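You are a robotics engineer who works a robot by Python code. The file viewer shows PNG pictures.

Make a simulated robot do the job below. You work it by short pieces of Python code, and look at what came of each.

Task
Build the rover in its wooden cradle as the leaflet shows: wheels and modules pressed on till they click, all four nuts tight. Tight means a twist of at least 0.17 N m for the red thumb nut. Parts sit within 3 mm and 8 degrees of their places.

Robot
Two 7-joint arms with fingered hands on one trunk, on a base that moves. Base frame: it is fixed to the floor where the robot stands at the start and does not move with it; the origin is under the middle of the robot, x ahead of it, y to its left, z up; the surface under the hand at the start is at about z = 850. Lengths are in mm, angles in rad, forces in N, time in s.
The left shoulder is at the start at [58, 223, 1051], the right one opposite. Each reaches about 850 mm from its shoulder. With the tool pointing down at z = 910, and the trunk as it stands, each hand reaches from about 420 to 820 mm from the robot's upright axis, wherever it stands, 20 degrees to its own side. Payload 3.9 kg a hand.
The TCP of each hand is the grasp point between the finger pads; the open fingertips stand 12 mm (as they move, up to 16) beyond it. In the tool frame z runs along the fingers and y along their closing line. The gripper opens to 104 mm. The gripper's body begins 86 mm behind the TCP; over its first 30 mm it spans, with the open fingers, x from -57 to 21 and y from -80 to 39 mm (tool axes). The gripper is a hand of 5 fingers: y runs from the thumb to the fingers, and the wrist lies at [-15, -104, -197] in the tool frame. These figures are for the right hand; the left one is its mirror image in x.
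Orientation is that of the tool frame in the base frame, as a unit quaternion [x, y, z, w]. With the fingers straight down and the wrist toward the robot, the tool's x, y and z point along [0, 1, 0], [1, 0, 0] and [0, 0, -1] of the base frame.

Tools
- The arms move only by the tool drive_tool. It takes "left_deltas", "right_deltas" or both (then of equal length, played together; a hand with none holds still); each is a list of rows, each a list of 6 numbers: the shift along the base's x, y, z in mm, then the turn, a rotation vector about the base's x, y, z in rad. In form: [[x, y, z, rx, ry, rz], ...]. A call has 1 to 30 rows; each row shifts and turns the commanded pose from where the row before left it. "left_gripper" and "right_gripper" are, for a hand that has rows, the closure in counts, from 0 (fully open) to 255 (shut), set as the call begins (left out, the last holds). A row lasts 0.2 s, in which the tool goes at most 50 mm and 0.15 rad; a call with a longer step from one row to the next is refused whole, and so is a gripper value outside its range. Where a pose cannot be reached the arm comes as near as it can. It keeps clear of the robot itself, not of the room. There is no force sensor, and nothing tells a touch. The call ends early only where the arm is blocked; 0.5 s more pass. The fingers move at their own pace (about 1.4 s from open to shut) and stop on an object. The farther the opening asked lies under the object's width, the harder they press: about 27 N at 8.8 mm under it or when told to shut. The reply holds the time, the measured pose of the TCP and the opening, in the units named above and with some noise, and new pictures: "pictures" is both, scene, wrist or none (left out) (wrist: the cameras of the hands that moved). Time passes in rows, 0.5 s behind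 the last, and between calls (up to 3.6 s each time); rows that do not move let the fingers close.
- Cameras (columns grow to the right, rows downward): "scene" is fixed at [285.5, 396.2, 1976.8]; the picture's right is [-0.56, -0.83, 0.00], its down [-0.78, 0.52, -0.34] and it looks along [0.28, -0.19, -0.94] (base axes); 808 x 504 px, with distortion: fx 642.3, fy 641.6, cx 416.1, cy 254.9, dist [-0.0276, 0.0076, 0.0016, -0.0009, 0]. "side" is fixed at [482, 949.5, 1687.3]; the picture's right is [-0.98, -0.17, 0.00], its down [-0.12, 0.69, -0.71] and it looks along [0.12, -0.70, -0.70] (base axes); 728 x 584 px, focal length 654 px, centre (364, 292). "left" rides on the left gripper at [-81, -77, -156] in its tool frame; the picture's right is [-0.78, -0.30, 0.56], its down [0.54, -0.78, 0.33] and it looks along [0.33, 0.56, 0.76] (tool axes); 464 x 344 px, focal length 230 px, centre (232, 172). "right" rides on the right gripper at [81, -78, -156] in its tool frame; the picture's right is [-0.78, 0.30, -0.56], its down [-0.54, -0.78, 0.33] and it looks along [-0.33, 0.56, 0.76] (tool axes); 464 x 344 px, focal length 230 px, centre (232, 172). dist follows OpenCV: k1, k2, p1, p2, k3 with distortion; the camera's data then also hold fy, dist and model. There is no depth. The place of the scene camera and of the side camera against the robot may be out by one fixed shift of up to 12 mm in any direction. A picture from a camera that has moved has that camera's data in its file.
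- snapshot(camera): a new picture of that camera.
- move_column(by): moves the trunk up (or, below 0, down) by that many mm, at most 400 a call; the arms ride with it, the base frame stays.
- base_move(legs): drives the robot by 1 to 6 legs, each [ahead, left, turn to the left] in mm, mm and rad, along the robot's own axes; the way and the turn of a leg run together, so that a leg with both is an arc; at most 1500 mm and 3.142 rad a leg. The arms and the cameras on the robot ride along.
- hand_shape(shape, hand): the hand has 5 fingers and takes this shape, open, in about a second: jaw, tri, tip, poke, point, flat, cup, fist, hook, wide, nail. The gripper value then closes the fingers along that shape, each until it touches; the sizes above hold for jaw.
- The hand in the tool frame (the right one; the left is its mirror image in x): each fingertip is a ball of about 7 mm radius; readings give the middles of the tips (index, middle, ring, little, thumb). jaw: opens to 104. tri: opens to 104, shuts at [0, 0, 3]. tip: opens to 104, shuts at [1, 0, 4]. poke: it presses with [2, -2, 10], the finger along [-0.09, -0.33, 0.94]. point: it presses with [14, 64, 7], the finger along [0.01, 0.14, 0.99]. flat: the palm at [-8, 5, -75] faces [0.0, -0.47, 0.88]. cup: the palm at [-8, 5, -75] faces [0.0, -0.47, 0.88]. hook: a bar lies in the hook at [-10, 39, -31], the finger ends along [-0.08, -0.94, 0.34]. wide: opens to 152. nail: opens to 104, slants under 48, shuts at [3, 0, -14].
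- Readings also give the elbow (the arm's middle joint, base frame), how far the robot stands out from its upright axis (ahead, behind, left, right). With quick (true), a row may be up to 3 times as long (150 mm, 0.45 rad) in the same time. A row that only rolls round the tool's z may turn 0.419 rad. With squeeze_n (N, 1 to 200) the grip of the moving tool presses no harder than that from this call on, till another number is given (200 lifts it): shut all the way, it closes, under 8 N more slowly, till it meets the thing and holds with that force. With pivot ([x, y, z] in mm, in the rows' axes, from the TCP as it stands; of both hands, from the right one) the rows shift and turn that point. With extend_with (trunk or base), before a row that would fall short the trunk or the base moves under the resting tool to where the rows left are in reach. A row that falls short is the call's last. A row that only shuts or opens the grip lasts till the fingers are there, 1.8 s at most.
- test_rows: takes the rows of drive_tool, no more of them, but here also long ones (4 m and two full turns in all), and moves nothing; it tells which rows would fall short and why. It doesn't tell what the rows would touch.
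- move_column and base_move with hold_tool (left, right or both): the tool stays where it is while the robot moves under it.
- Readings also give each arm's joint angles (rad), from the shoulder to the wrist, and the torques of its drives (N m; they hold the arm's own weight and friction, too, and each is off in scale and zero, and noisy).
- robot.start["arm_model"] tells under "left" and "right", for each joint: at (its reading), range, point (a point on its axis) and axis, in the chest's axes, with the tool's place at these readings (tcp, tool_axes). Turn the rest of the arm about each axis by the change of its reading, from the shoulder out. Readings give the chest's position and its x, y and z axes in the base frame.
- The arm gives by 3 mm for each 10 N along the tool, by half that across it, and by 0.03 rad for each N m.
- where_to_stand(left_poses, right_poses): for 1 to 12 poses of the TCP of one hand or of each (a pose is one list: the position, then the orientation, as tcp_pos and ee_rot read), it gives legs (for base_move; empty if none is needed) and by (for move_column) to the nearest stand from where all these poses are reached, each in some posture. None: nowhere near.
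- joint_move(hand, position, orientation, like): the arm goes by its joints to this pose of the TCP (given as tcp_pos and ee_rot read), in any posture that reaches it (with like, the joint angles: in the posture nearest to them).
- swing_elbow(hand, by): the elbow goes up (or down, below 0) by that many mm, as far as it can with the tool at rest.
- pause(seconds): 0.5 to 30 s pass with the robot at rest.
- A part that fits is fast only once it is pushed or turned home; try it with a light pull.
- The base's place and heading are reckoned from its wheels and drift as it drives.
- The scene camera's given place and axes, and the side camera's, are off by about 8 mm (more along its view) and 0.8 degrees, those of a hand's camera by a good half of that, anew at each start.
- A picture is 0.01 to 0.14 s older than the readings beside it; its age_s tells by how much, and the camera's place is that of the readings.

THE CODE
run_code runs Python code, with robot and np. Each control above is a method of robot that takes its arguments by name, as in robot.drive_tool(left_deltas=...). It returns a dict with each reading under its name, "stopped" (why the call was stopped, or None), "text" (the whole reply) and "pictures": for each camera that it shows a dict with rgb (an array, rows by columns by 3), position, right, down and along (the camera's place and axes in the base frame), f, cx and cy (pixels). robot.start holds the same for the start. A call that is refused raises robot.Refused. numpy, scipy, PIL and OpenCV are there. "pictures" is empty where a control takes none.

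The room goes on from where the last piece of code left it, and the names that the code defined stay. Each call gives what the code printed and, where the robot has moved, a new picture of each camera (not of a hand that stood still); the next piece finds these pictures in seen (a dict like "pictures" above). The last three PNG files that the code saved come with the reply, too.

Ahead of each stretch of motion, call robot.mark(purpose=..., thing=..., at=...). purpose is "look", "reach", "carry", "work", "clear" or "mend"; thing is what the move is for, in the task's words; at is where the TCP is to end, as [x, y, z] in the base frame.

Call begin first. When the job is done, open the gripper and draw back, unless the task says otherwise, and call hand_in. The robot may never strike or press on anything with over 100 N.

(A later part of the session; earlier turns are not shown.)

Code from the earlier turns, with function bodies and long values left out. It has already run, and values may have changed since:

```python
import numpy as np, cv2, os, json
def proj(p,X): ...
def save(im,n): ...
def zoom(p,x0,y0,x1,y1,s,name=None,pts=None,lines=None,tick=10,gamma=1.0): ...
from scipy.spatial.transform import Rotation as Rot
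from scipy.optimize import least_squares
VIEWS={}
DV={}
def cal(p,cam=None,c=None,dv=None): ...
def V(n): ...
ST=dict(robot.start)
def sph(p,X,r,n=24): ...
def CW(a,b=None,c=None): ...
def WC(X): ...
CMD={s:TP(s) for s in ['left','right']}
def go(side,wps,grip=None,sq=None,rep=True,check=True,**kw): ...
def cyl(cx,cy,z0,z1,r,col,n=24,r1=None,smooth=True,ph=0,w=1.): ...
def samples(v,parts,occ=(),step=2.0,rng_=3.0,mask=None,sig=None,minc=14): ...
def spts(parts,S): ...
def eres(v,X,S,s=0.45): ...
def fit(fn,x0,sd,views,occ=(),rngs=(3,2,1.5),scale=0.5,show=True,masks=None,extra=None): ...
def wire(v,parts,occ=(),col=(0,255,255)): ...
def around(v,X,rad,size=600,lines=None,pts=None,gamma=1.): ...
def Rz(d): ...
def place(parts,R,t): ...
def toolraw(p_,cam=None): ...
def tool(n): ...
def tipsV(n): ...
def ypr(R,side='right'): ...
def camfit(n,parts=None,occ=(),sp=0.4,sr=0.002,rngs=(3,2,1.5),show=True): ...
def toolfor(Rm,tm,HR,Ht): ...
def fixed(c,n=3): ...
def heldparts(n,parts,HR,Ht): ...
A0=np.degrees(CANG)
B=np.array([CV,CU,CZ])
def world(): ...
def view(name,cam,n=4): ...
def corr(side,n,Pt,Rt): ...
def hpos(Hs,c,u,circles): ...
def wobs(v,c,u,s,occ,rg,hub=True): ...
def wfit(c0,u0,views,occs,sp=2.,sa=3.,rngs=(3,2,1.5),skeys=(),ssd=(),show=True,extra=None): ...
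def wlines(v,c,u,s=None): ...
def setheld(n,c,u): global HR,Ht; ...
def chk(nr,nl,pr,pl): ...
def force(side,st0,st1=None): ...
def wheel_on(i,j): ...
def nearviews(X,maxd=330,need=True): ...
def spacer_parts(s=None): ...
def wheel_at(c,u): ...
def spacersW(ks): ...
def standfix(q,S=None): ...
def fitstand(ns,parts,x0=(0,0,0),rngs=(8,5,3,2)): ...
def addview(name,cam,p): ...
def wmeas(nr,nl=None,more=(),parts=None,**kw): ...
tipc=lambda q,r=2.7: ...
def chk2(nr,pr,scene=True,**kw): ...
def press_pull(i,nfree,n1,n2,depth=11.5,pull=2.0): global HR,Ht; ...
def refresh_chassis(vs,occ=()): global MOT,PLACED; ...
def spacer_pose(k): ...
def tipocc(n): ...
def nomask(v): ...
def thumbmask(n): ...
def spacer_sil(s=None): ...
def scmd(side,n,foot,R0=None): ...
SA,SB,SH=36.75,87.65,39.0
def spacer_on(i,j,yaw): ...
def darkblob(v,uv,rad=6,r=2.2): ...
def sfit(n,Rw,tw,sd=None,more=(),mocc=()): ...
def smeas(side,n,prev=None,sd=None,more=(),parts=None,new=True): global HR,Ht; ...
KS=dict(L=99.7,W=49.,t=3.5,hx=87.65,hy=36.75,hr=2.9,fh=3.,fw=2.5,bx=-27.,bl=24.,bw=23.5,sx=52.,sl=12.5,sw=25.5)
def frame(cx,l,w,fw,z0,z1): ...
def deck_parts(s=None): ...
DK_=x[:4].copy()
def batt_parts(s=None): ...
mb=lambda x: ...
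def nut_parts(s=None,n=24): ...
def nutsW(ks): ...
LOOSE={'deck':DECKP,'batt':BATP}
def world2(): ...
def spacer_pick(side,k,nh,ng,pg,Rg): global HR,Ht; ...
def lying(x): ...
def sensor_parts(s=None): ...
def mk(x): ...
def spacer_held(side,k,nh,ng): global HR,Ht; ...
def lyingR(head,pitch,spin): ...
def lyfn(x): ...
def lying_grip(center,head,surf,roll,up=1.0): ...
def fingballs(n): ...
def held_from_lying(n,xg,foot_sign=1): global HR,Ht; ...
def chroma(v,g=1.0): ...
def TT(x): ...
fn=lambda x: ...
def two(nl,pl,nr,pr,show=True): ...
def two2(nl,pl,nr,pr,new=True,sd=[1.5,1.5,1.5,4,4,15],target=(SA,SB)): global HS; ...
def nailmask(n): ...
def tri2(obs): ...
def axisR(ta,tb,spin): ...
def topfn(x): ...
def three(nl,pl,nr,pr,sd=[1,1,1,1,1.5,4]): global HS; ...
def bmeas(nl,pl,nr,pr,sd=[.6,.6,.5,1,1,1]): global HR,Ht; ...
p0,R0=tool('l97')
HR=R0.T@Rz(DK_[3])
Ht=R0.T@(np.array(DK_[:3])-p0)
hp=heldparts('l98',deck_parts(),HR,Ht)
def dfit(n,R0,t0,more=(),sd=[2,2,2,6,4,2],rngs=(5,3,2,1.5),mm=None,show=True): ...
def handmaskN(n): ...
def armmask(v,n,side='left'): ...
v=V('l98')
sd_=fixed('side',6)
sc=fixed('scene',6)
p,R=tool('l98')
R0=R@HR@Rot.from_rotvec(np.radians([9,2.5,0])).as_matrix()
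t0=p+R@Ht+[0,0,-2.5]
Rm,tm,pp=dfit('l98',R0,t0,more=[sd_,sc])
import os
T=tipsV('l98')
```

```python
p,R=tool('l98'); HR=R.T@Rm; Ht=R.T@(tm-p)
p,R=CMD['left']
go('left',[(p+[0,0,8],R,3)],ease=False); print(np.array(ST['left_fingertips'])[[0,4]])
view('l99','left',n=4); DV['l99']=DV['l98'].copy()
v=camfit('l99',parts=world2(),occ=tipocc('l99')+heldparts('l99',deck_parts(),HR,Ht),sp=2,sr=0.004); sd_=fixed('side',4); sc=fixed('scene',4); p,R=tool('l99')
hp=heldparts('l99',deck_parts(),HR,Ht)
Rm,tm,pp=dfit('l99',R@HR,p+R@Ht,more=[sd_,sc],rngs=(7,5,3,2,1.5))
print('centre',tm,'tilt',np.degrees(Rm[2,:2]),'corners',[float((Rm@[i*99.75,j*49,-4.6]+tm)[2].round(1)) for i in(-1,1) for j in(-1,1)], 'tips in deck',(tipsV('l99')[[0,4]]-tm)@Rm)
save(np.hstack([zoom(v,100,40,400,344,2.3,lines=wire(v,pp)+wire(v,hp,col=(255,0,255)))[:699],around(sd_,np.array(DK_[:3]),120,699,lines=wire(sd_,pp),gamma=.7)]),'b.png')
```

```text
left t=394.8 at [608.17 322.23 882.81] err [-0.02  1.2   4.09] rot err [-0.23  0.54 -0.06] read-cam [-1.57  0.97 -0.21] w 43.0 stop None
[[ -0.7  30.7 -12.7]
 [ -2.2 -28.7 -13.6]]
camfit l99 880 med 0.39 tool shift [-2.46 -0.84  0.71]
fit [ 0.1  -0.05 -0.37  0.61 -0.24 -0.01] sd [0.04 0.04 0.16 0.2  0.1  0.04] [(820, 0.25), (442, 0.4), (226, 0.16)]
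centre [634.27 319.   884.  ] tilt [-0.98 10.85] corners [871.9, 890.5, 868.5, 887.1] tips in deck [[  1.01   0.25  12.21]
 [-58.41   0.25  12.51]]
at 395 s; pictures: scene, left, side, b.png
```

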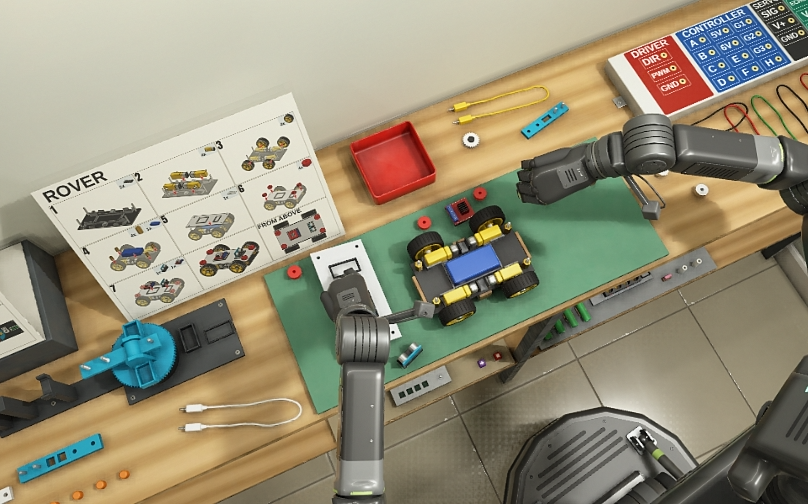

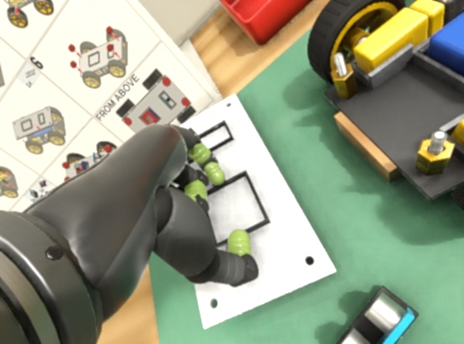

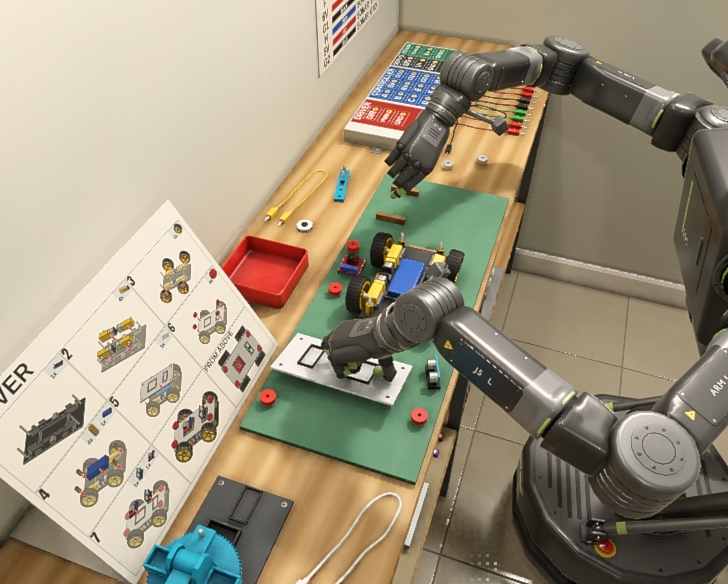

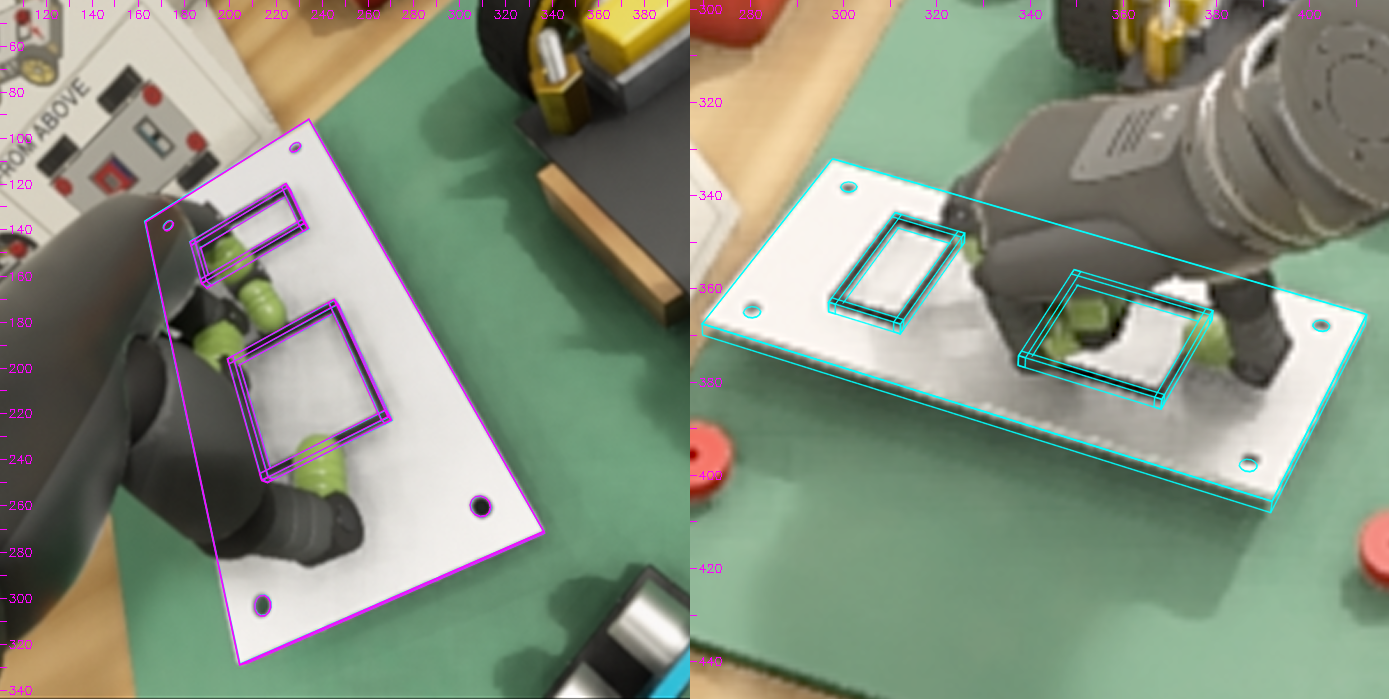

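```python
p,R=tool('l99'); HR=R.T@Rm; Ht=R.T@(tm-p)
Rdeck=Rz(A0-90); off=np.array([-3,4,4.5])
def dcmd(c,Rw): pt,Rt=toolfor(Rw,np.array(c,float),HR,Ht); return pt-off,Rt
w1=dcmd([630,312,935],Rz(-14)); w2=dcmd([607,240,956],Rz(-52)); w3=dcmd(CW(3,12,68),Rz(A0-87)); w4=dcmd(CW(0,0,56),Rdeck)
print(ypr(w4[1],'left'),w4[0])
go('left',[w1,w2,w3,(*w4,2.5)],v=22,w=0.075); print(np.array(ST['left_fingertips'])[[0,4]])
view('l100','left',n=6); DV['l100']=DV['l94'].copy(); view('r97','right',n=6); DV['r97']=DV['r95'].copy()
hp=heldparts('l100',deck_parts(),HR,Ht); v=V('l100'); vr=V('r97')
save(np.hstack([zoom(v,0,0,464,344,2,lines=wire(v,hp)+wire(v,world(),hp,col=(255,0,255))),zoom(vr,0,0,300,222,3.1,lines=wire(vr,hp)+wire(vr,world(),hp,col=(255,0,255)))[:688]]),'b.png')
```

```text
[-100.8    -0.85  -11.17] [567.96 143.22 934.82]
left t=401.0 at [567.16 147.11 938.08] err [-0.8   3.89  3.26] rot err [0.06 0.43 0.22] read-cam [-0.66 -1.81  1.72] w 43.0 stop None
[[ -0.7  30.7 -12.7]
 [ -0.2 -29.6 -14.7]]
at 401 s; pictures: scene, left, side, b.png
```

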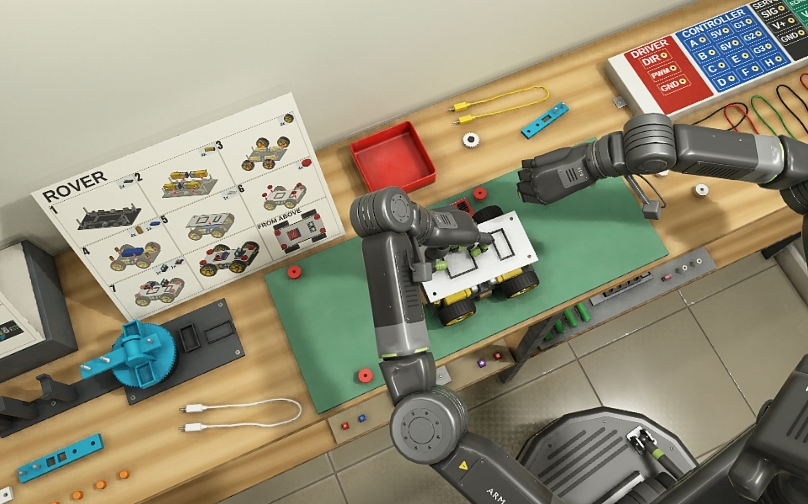

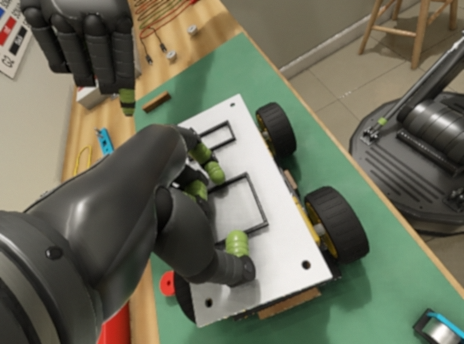

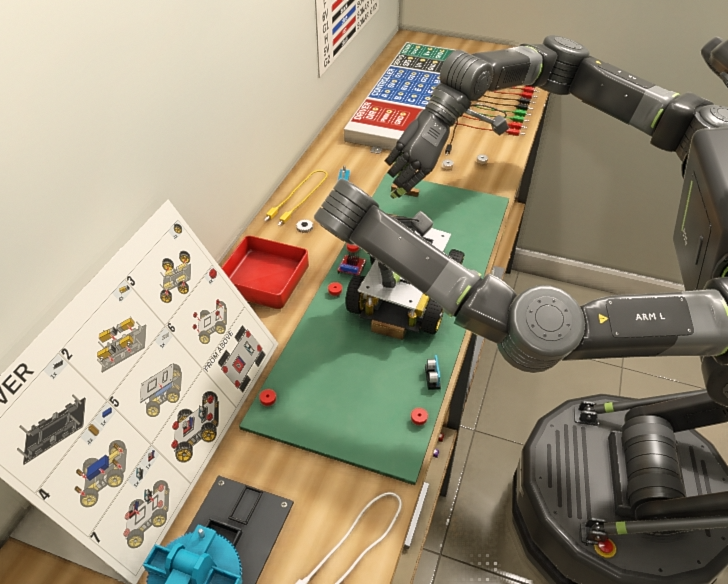

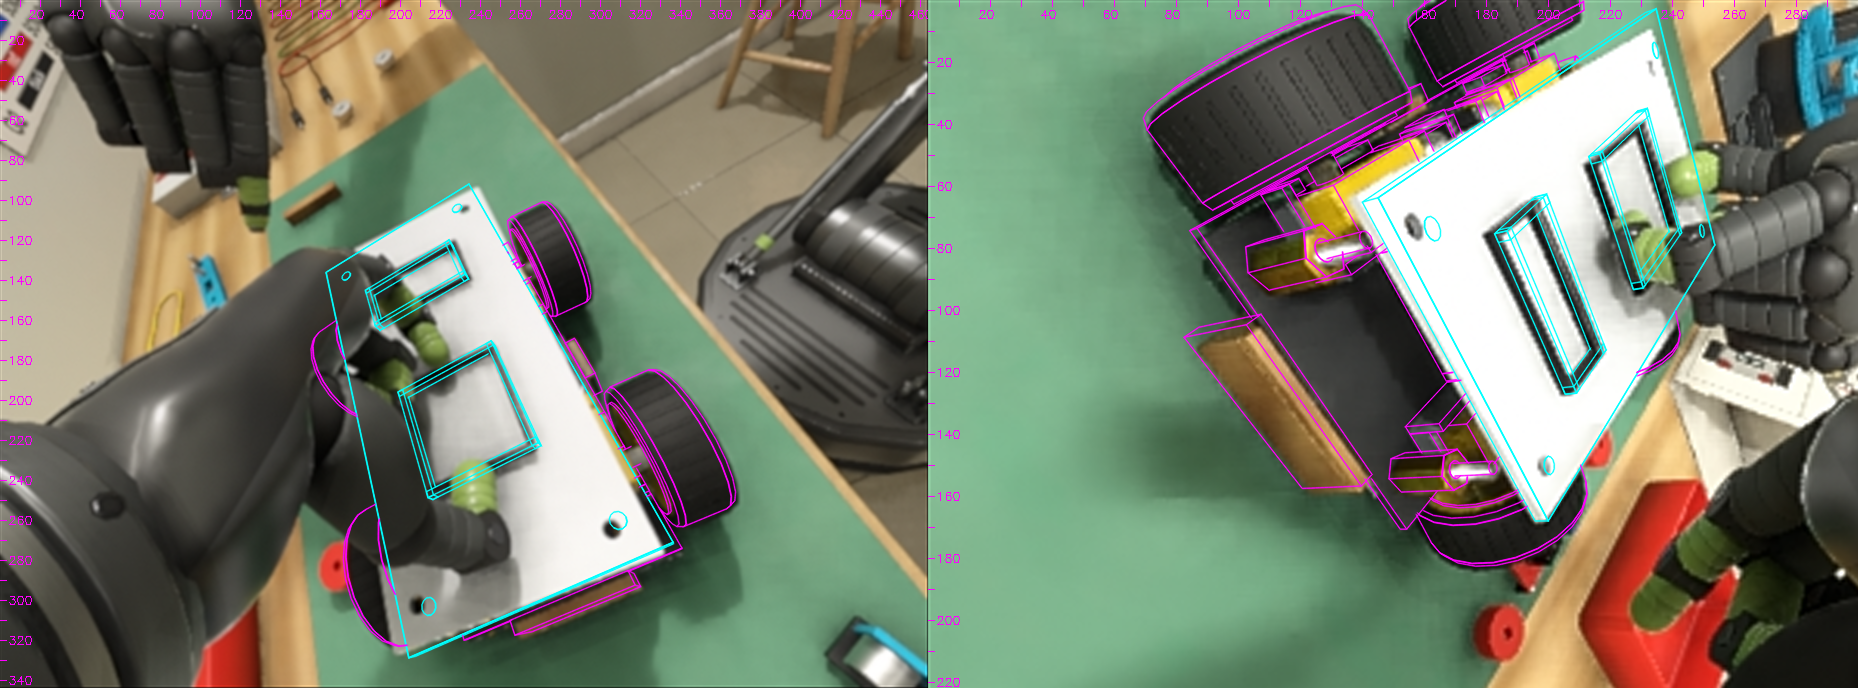

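```python
piv_=np.array([KS['bx'],0,2.])
def joint(nl,nr,R0,t0,sc,sd_,rngs=(5,3,2,1.5,1.2),show=True):
    """deck pose and the left camera's correction, together"""
    def T(x): Rm=R0@Rot.from_rotvec(np.radians(x[3:6])).as_matrix(); return Rm,t0+R0@piv_+R0@x[:3]-Rm@piv_
    s_=np.array([3,3,3,5,4,3, 1.5,1.5,1.5,.003,.003,.003]); y=np.zeros(12); dl0=DV[nl].copy()
    W=world(); DP=deck_parts(); ml=handmaskN(nl); vr=V(nr)
    others=[(vr,armmask(vr,nl),1.0),(sc,armmask(sc,nl),1.0),(sd_,armmask(sd_,nl),0.7)]
    for rg in rngs:
        x=y*s_; pp=place(DP,*T(x)); vl=cal(VIEWS[nl],dv=dl0+x[6:])
        Sl=samples(vl,pp,tipocc(nl),rng_=rg,mask=ml); Sw=samples(vl,W,pp,rng_=min(rg,3),mask=ml); Xw=spts(W,Sw)
        SS=[samples(v_,pp,W,rng_=rg*min(1,1.3*v_['f']/((t0-v_['position'])@v_['along'])+.2),mask=m_) for v_,m_,w_ in others]
        def f(y):
            x=y*s_; pp=place(DP,*T(x)); vl=cal(VIEWS[nl],dv=dl0+x[6:])
            return np.concatenate([0.3*eres(vl,spts(pp,Sl),Sl),0.15*eres(vl,Xw,Sw)]+[0.45*w_*eres(v_,spts(pp,S),S) for (v_,m_,w_),S in zip(others,SS) if S and len(S['K'])]+[y])
        y=least_squares(f,y,method='lm').x
    x=y*s_; DV[nl]=dl0+x[6:]; Rm,tm=T(x); pp=place(DP,Rm,tm)
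    med=lambda v_,X,S:(len(X),round(float(np.median(np.abs(((proj(v_,X)-S['uv'])*S['n']).sum(1)))),2))
    if show: print('res',med(V(nl),spts(pp,Sl),Sl),med(V(nl),Xw,Sw),[med(v_,spts(pp,S),S) for (v_,m_,w_),S in zip(others,SS) if S and len(S['K'])])
    return Rm,tm,pp
def dreport(Rm,tm):
    print('centre',WC(tm),'tilt a,b',np.degrees(B@Rm[:,2])[:2],'yaw',np.degrees(np.arctan2(*(B@Rm[:,0])[[0,1]]*[1,-1])).round(2))
    for nm,i,j in(('NR',1,-1),('FR',1,1),('NL',-1,-1),('FL',-1,1)):
        h=WC(tm+Rm@[i*SB,j*SA,-4.6]); print(nm,h-[j*SA,-i*SB,0],end='  ')
    print()
def dshow(nl,nr,pp,sc,sd_):
    v=V(nl); vr=V(nr); W=world(); ln=lambda v_:wire(v_,pp,W)+wire(v_,W,pp,col=(255,0,255))
    save(np.vstack([np.hstack([around(vr,CW(-SA,-SB,38),26,500,lines=ln(vr)),around(vr,CW(SA,-SB,38),26,500,lines=ln(vr)),around(sd_,CW(0,SB,30),65,500,lines=ln(sd_),gamma=.7),around(sc,CW(-10,0,30),115,500,lines=ln(sc))]),
        np.hstack([around(v,CW(-SA,-SB,42),22,500,lines=ln(v)+wire(v,STUDS,col=(255,255,0))),around(v,CW(-SA,SB,42),14,500,lines=ln(v)+wire(v,STUDS,col=(255,255,0)),gamma=.6),around(v,CW(SA,SB,42),18,500,lines=ln(v)+wire(v,STUDS,col=(255,255,0)),gamma=.6),around(v,CW(-SA,SB,42),14,500,gamma=.6)])]),'b.png')
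STUDS=[cyl(0,0,36,39,2.4,(300,300,290),12,r1=1.2).tf(np.eye(3),CW(i*SA,j*SB,0)) for i in(-1,1) for j in(-1,1)]
sc=fixed('scene',8); sd_=fixed('side',8); p,R=tool('l100')
R0=R@HR@Rot.from_rotvec(np.radians([2,0,-2.0])).as_matrix(); t0=p+R@Ht+R@HR@piv_-R0@piv_
print(tool('r95')[0]-toolraw(VIEWS['r95'])[0]); vr=camfit('r97',parts=world(),occ=place(deck_parts(),R0,t0),sp=1.5,sr=0.004)
Rm,tm,pp=joint('l100','r97',R0,t0,sc,sd_); dreport(Rm,tm); print(B@(tool('l100')[0]-CMD['left'][0]),(tipsV('l100')[[0,4]]-tm)@Rm); dshow('l100','r97',pp,sc,sd_)
```

```text
[ 0.2  -0.15 -0.73]
camfit r97 659 med 0.54 tool shift [-0.23  0.77 -0.75]
res (875, 0.2) (225, 0.42) [(818, 0.17), (488, 0.22), (128, 0.32)]
centre [ 2.27  0.96 56.34] tilt a,b [-3.39  0.03] yaw -1.87
NR [-0.23  2.2  49.44]  FR [-0.4  -0.19 53.79]  NL [ 5.48  2.11 49.7 ]  FL [ 5.31 -0.29 54.05]  
[-1.17  4.15  3.87] [[  1.2    1.38  11.21]
 [-59.13   1.31  12.02]]
at 401 s; pictures: b.png
```

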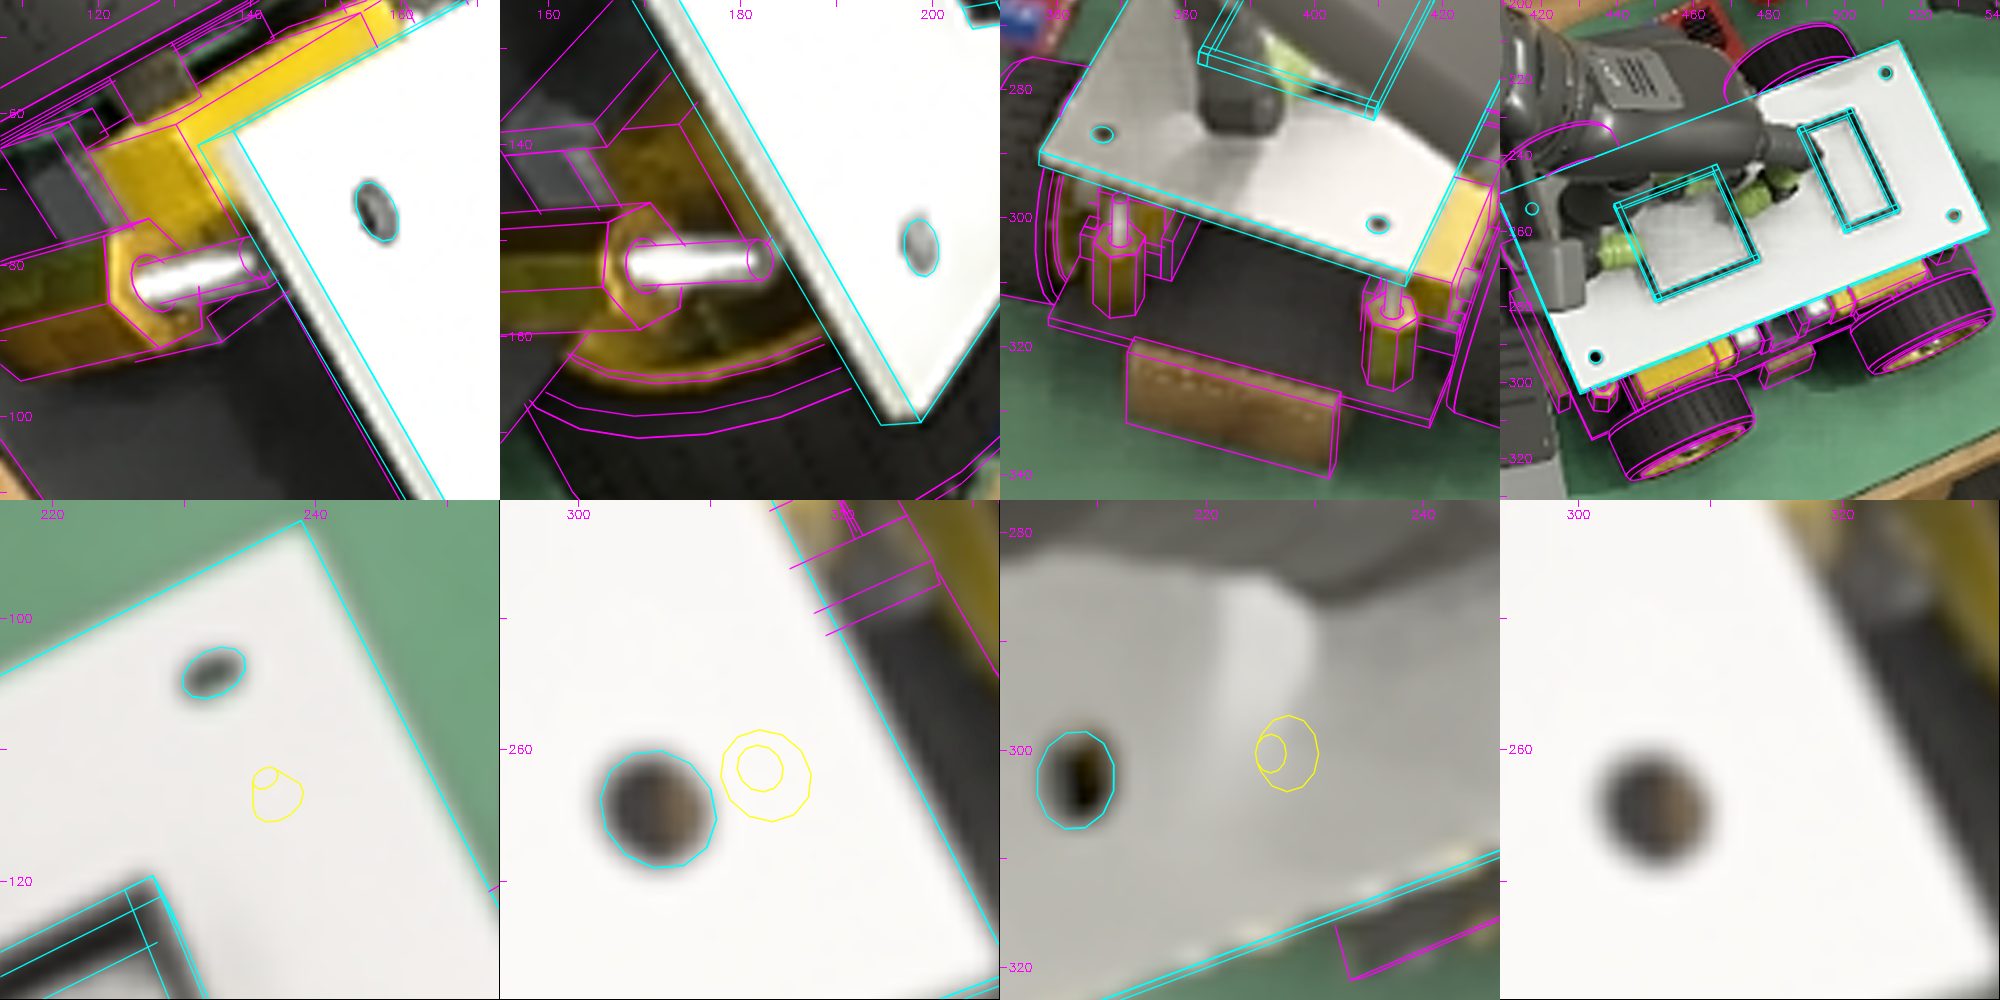

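```python
def dgoal(cnear,tilt):
    Rw=Rot.from_rotvec(np.radians(-tilt)*Rdeck[:,0]).as_matrix()@Rdeck
    tw=CW(-SA,0,cnear)-Rw@[0,-SA,-4.6]; return Rw,tw
def dmeas(nl,pl,nr,pr):
    global HR,Ht
    view(nl,'left',n=6); DV[nl]=DV[pl].copy(); view(nr,'right',n=6); DV[nr]=DV[pr].copy(); sc=fixed('scene',8); sd_=fixed('side',8); p,R=tool(nl)
    camfit(nr,parts=world(),occ=heldparts(nl,deck_parts(),HR,Ht),sp=1.5,sr=0.004)
    Rm,tm,pp=joint(nl,nr,R@HR,p+R@Ht,sc,sd_,rngs=(4,2,1.5,1.2)); dreport(Rm,tm); p,R=tool(nl)
    print('tool-cmd',B@(p-CMD['left'][0]),'tips in deck',((tipsV(nl)[[0,4]]-tm)@Rm).ravel(),'turned in hand',np.degrees(Rot.from_matrix(HR.T@R.T@Rm).as_rotvec()),'force',force('left',VIEWS['l100']['st'])); dshow(nl,nr,pp,sc,sd_)
    HR=R.T@Rm; Ht=R.T@(tm-p); return Rm,tm
p,R=tool('l100'); HR=R.T@Rm; Ht=R.T@(tm-p)
Rw,tw=dgoal(41.8,-2.0); dreport(Rw,tw)
pt,Rt=toolfor(Rw,tw,HR,Ht); pc,Rc=corr('left','l100',pt,Rt)
go('left',[(pc+[0,0,3],Rc,3),(pc,Rc,2)],ease=False)
Rm,tm=dmeas('l101','l100','r98','r97')
```

```text
centre [-0.18 -0.   47.68] tilt a,b [-2.  0.] yaw -0.0
NR [-0.   0.  41.8]  FR [-0.04 -0.   44.37]  NL [-0.  -0.  41.8]  FL [-0.04  0.   44.37]  
left t=402.3 at [563.4  144.32 929.71] err [-1.    1.51  3.55] rot err [0.25 0.35 0.07] read-cam [-1.2   0.68  0.89] w 43.0 stop None
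camfit r98 568 med 0.51 tool shift [-0.18  1.04 -0.47]
res (871, 0.2) (197, 0.69) [(724, 0.19), (469, 0.22), (100, 0.21)]
centre [-0.45 -0.84 46.63] tilt a,b [-2.6  -0.86] yaw 0.05
NR [-0.12 -0.77 39.05]  FR [-0.19 -0.75 42.39]  NL [-0.28 -0.79 41.68]  FL [-0.35 -0.77 45.02]  
tool-cmd [-1.39  3.24  2.86] tips in deck [  1.27   1.45  10.92 -59.07   1.52  11.5 ] turned in hand [0.47 0.22 0.13] force [-0.54  0.07  0.48]
at 402 s; pictures: scene, left, side, b.png
```

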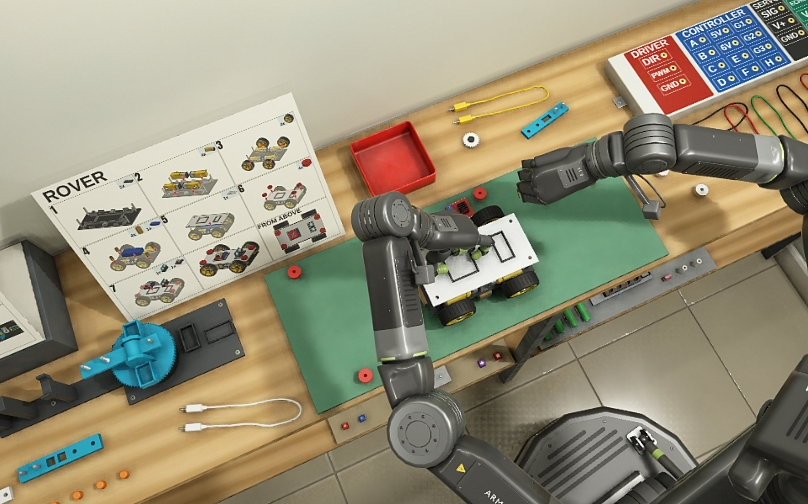

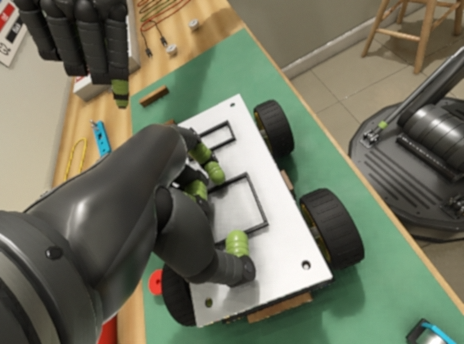

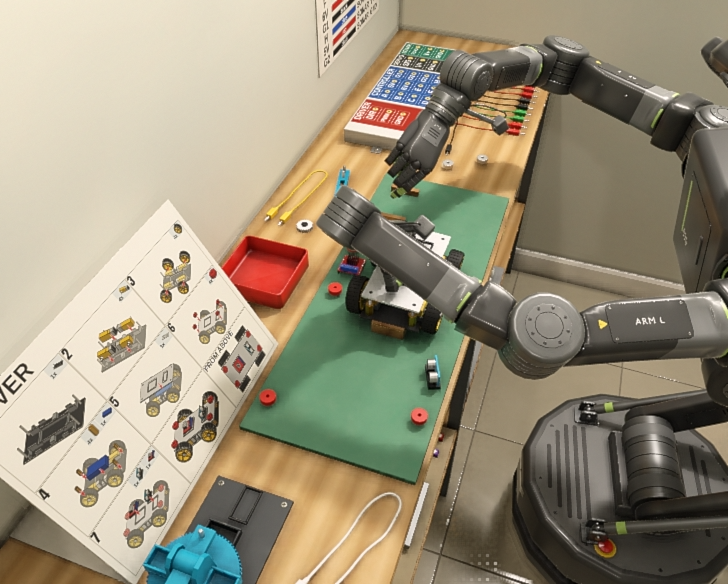

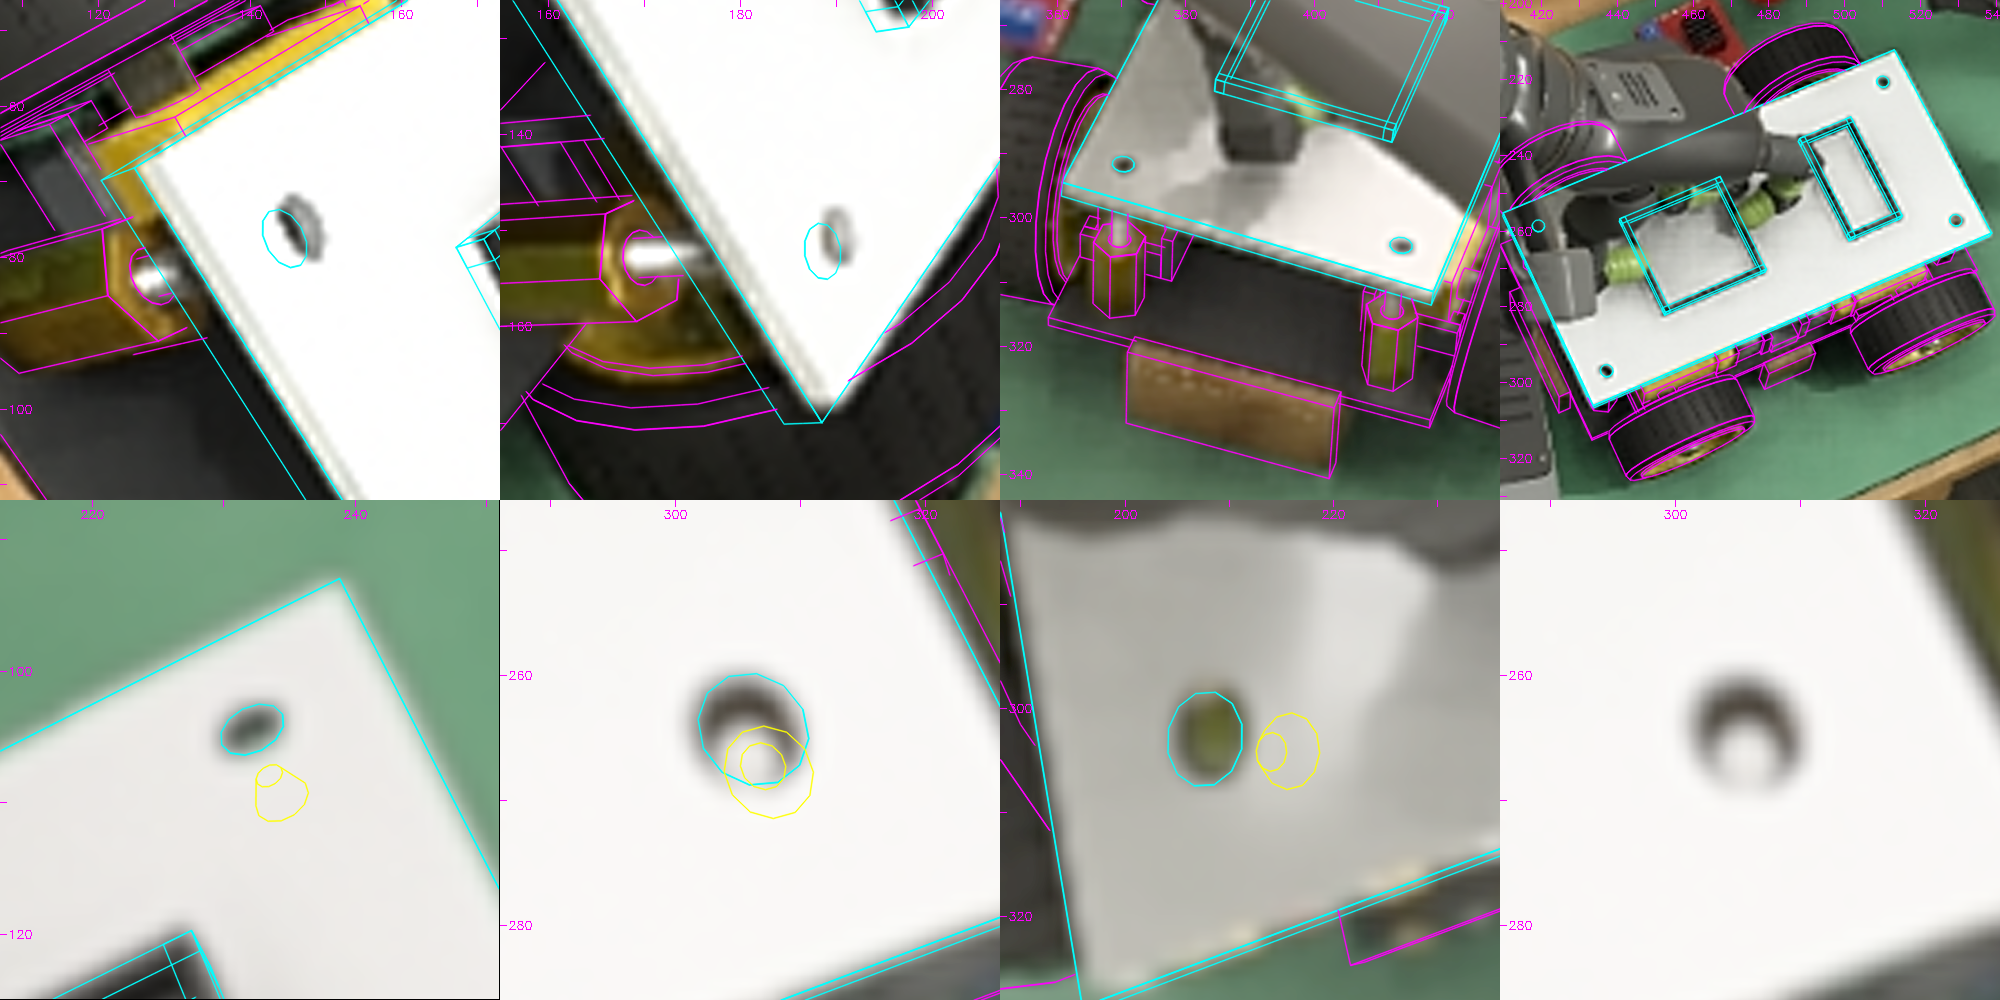

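```python
def holepts(v,Rm,tm,mask,rad):
    out=[]; g=v['rgb'].astype(float).mean(2)
    for i in(-1,1):
        for j in(-1,1):
            q=np.array([i*KS['hx'],j*KS['hy'],0]); u=proj(v,tm+Rm@q)[0]; d=((tm+Rm@q)-v['position'])@v['along']; r=2.85*v['f']/d
            if mask[int(u[1])-2:int(u[1])+3,int(u[0])-2:int(u[0])+3].any(): continue
            for it,rr in enumerate((r+rad,r+1.5,r+1.2)):
                yy,xx=np.mgrid[int(u[1])-12:int(u[1])+13,int(u[0])-12:int(u[0])+13]; dd=np.hypot(xx-u[0],yy-u[1]); G=g[yy,xx]
                bg=np.percentile(G[dd<rr+1],80); w=np.clip(bg-G-8,0,35)*(dd<rr)
                if w.sum()<20: break
                u=np.array([(w*xx).sum(),(w*yy).sum()])/w.sum()
            else: out.append((q,u))
    return out
def ptinit(vs,Rm,tm,rad=3):
    P=[(v_,q,u) for v_,m_ in vs for q,u in holepts(v_,Rm,tm,m_,rad)]
    def T(x): return Rm@Rot.from_rotvec(np.radians(x[3:])).as_matrix(),tm+x[:3]
    r=least_squares(lambda x:np.r_[np.concatenate([proj(v_,T(x)[1]+T(x)[0]@q)[0]-u for v_,q,u in P])/0.3,x/[2,2,2,2,1,1]],np.zeros(6),loss='soft_l1')
    print('holes',len(P),np.round(r.fun[:-6]*.3,1)); return T(r.x)
sc=fixed('scene',8); sd_=fixed('side',8); vr=V('r98'); DV['l101']=DV['l100'].copy()
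R0,t0=ptinit([(vr,armmask(vr,'l101')),(sc,armmask(sc,'l101')),(sd_,nomask(sd_)+armmask(sd_,'l101'))],Rw,tw); dreport(R0,t0)
Rm,tm,pp=joint('l101','r98',R0,t0,sc,sd_,rngs=(1.5,1.2,1.2)); dreport(Rm,tm); dshow('l101','r98',pp,sc,sd_); print(B@(tool('l101')[0]-CMD['left'][0]))
```

```text
holes 6 [-0.9 -0.1  0.1 -0.4 -0.1  0.5 -0.3 -0.2 -0.4 -0.  -0.1 -1.1]
centre [-0.96 -0.14 49.4 ] tilt a,b [-2.01 -1.32] yaw -0.07
NR [-0.87  0.06 41.49]  FR [-0.92 -0.09 44.07]  NL [-0.67  0.01 45.54]  FL [-0.72 -0.13 48.12]  
res (520, 0.15) (201, 0.55) [(831, 0.2), (478, 0.24), (118, 0.28)]
centre [-0.76  0.02 47.62] tilt a,b [-2.38 -0.11] yaw -0.1
NR [-0.69  0.1  41.31]  FR [-0.75 -0.03 44.37]  NL [-0.39  0.1  41.68]  FL [-0.45 -0.03 44.73]  
[-1.71  3.89  3.98]
at 402 s; pictures: b.png
```

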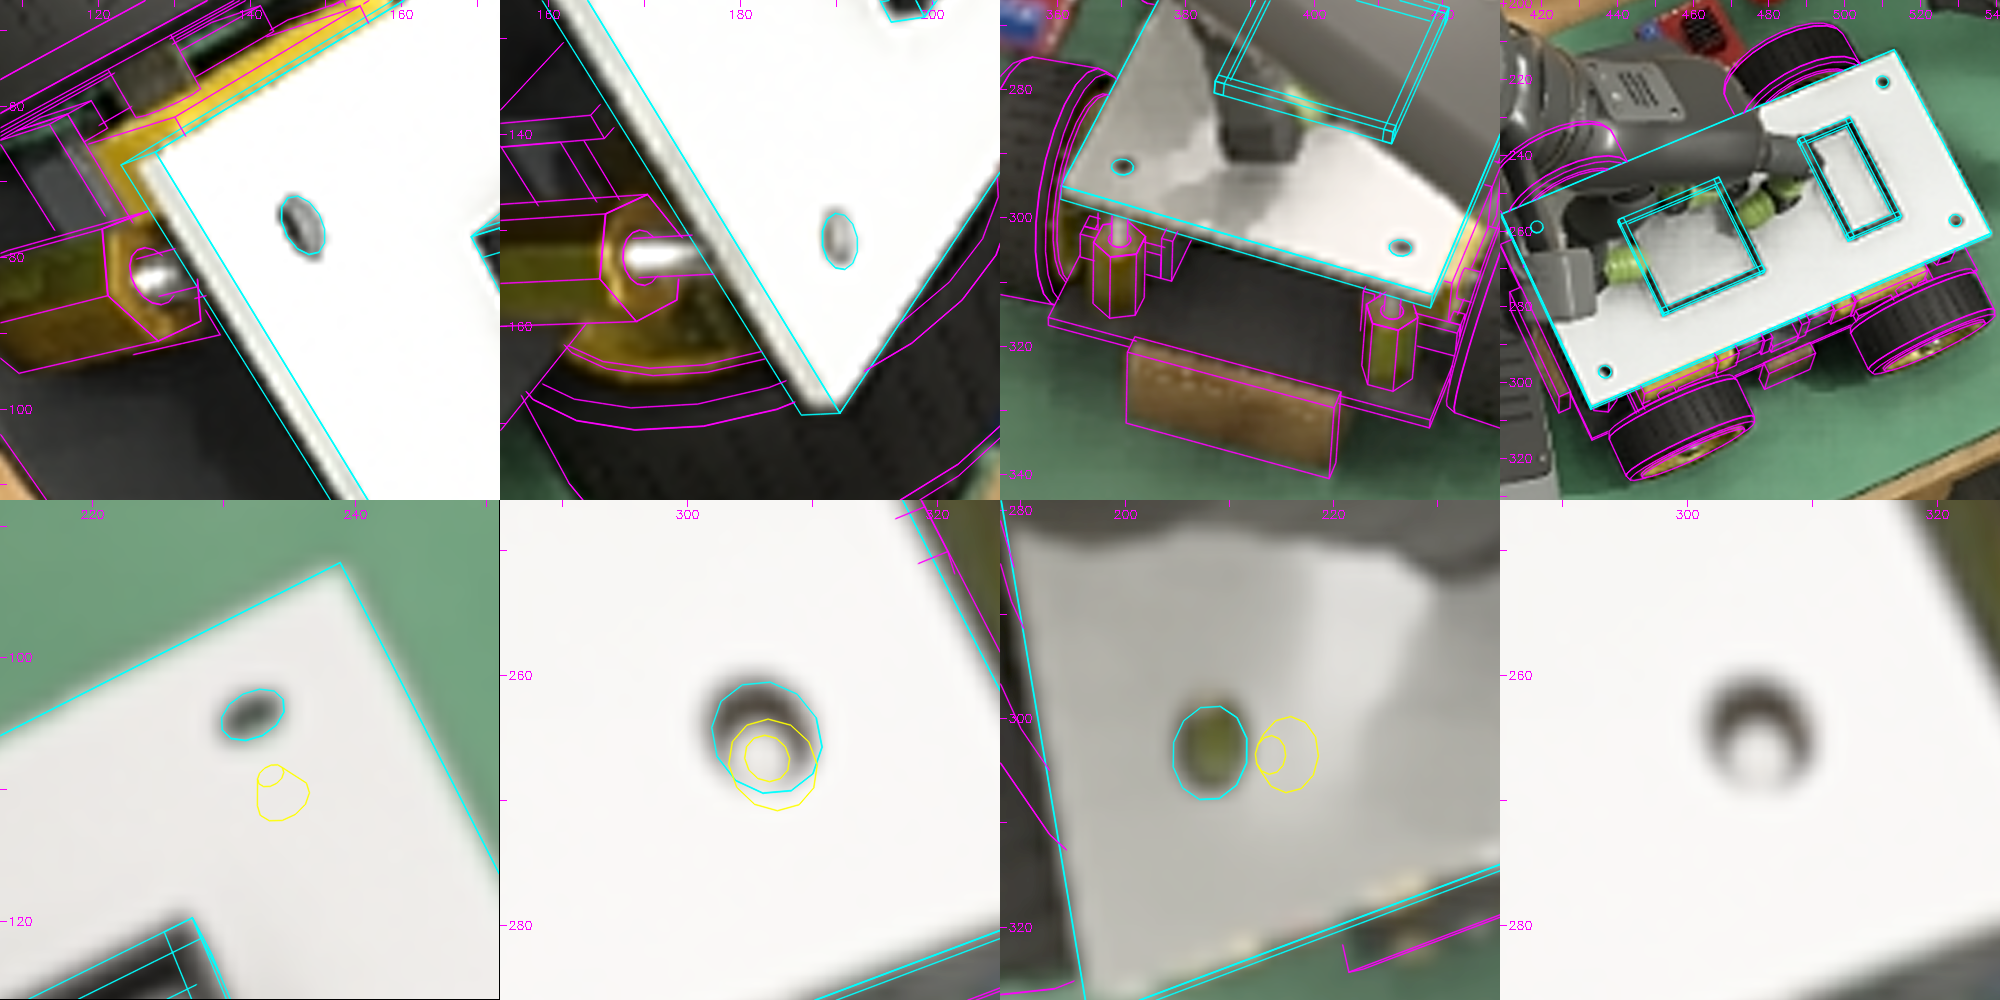

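```python
def dmeas(nl,pl,nr,pr,dc=0):
    global HR,Ht
    view(nl,'left',n=6); DV[nl]=DV[pl].copy(); view(nr,'right',n=6); DV[nr]=DV[pr].copy(); sc=fixed('scene',8); sd_=fixed('side',8); p,R=tool(nl)
    vr=camfit(nr,parts=world(),occ=heldparts(nl,deck_parts(),HR,Ht),sp=1.5,sr=0.004)
    Rm,tm,pp=joint(nl,nr,DR,Dt+[0,0,dc],sc,sd_,rngs=(2,1.5,1.2)); dreport(Rm,tm); p,R=tool(nl)
    print('tool-cmd',B@(p-CMD['left'][0]),'tips in deck',((tipsV(nl)[[0,4]]-tm)@Rm).ravel(),'turned in hand',np.degrees(Rot.from_matrix(HR.T@R.T@Rm).as_rotvec()),'force',force('left',VIEWS['l100']['st'])); dshow(nl,nr,pp,sc,sd_)
    HR=R.T@Rm; Ht=R.T@(tm-p); return Rm,tm
p,R=tool('l101'); HR=R.T@Rm; Ht=R.T@(tm-p); DR,Dt=Rm,tm
p,R=CMD['left']
go('left',[(p+np.array([0.6,0,-1.2])@B,R,1),(p+np.array([0.6,0,-5.0])@B,R,3)],ease=False)
DR,Dt=dmeas('l102','l101','r99','r98',-4.6)
```

```text
left t=403.3 at [564.96 145.12 924.28] err [-0.02  2.42  3.13] rot err [0.25 0.39 0.04] read-cam [-1.56 -0.62  0.22] w 43.0 stop None
camfit r99 552 med 0.52 tool shift [-0.05  1.41 -0.42]
res (842, 0.19) (225, 0.38) [(815, 0.21), (482, 0.24), (123, 0.41)]
centre [-0.98  0.01 43.01] tilt a,b [-0.49 -0.27] yaw 1.47
NR [ 1.31 -0.88 37.7 ]  FR [ 1.29  1.   38.34]  NL [-3.17 -0.94 38.48]  FL [-3.2   0.94 39.12]  
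tool-cmd [-1.98  4.15  4.17] tips in deck [  0.03   0.33  11.7  -58.88   1.2   11.89] turned in hand [-1.83  0.29  1.49] force [-0.67 -0.64  0.21]
at 403 s; pictures: scene, left, side, b.png
```

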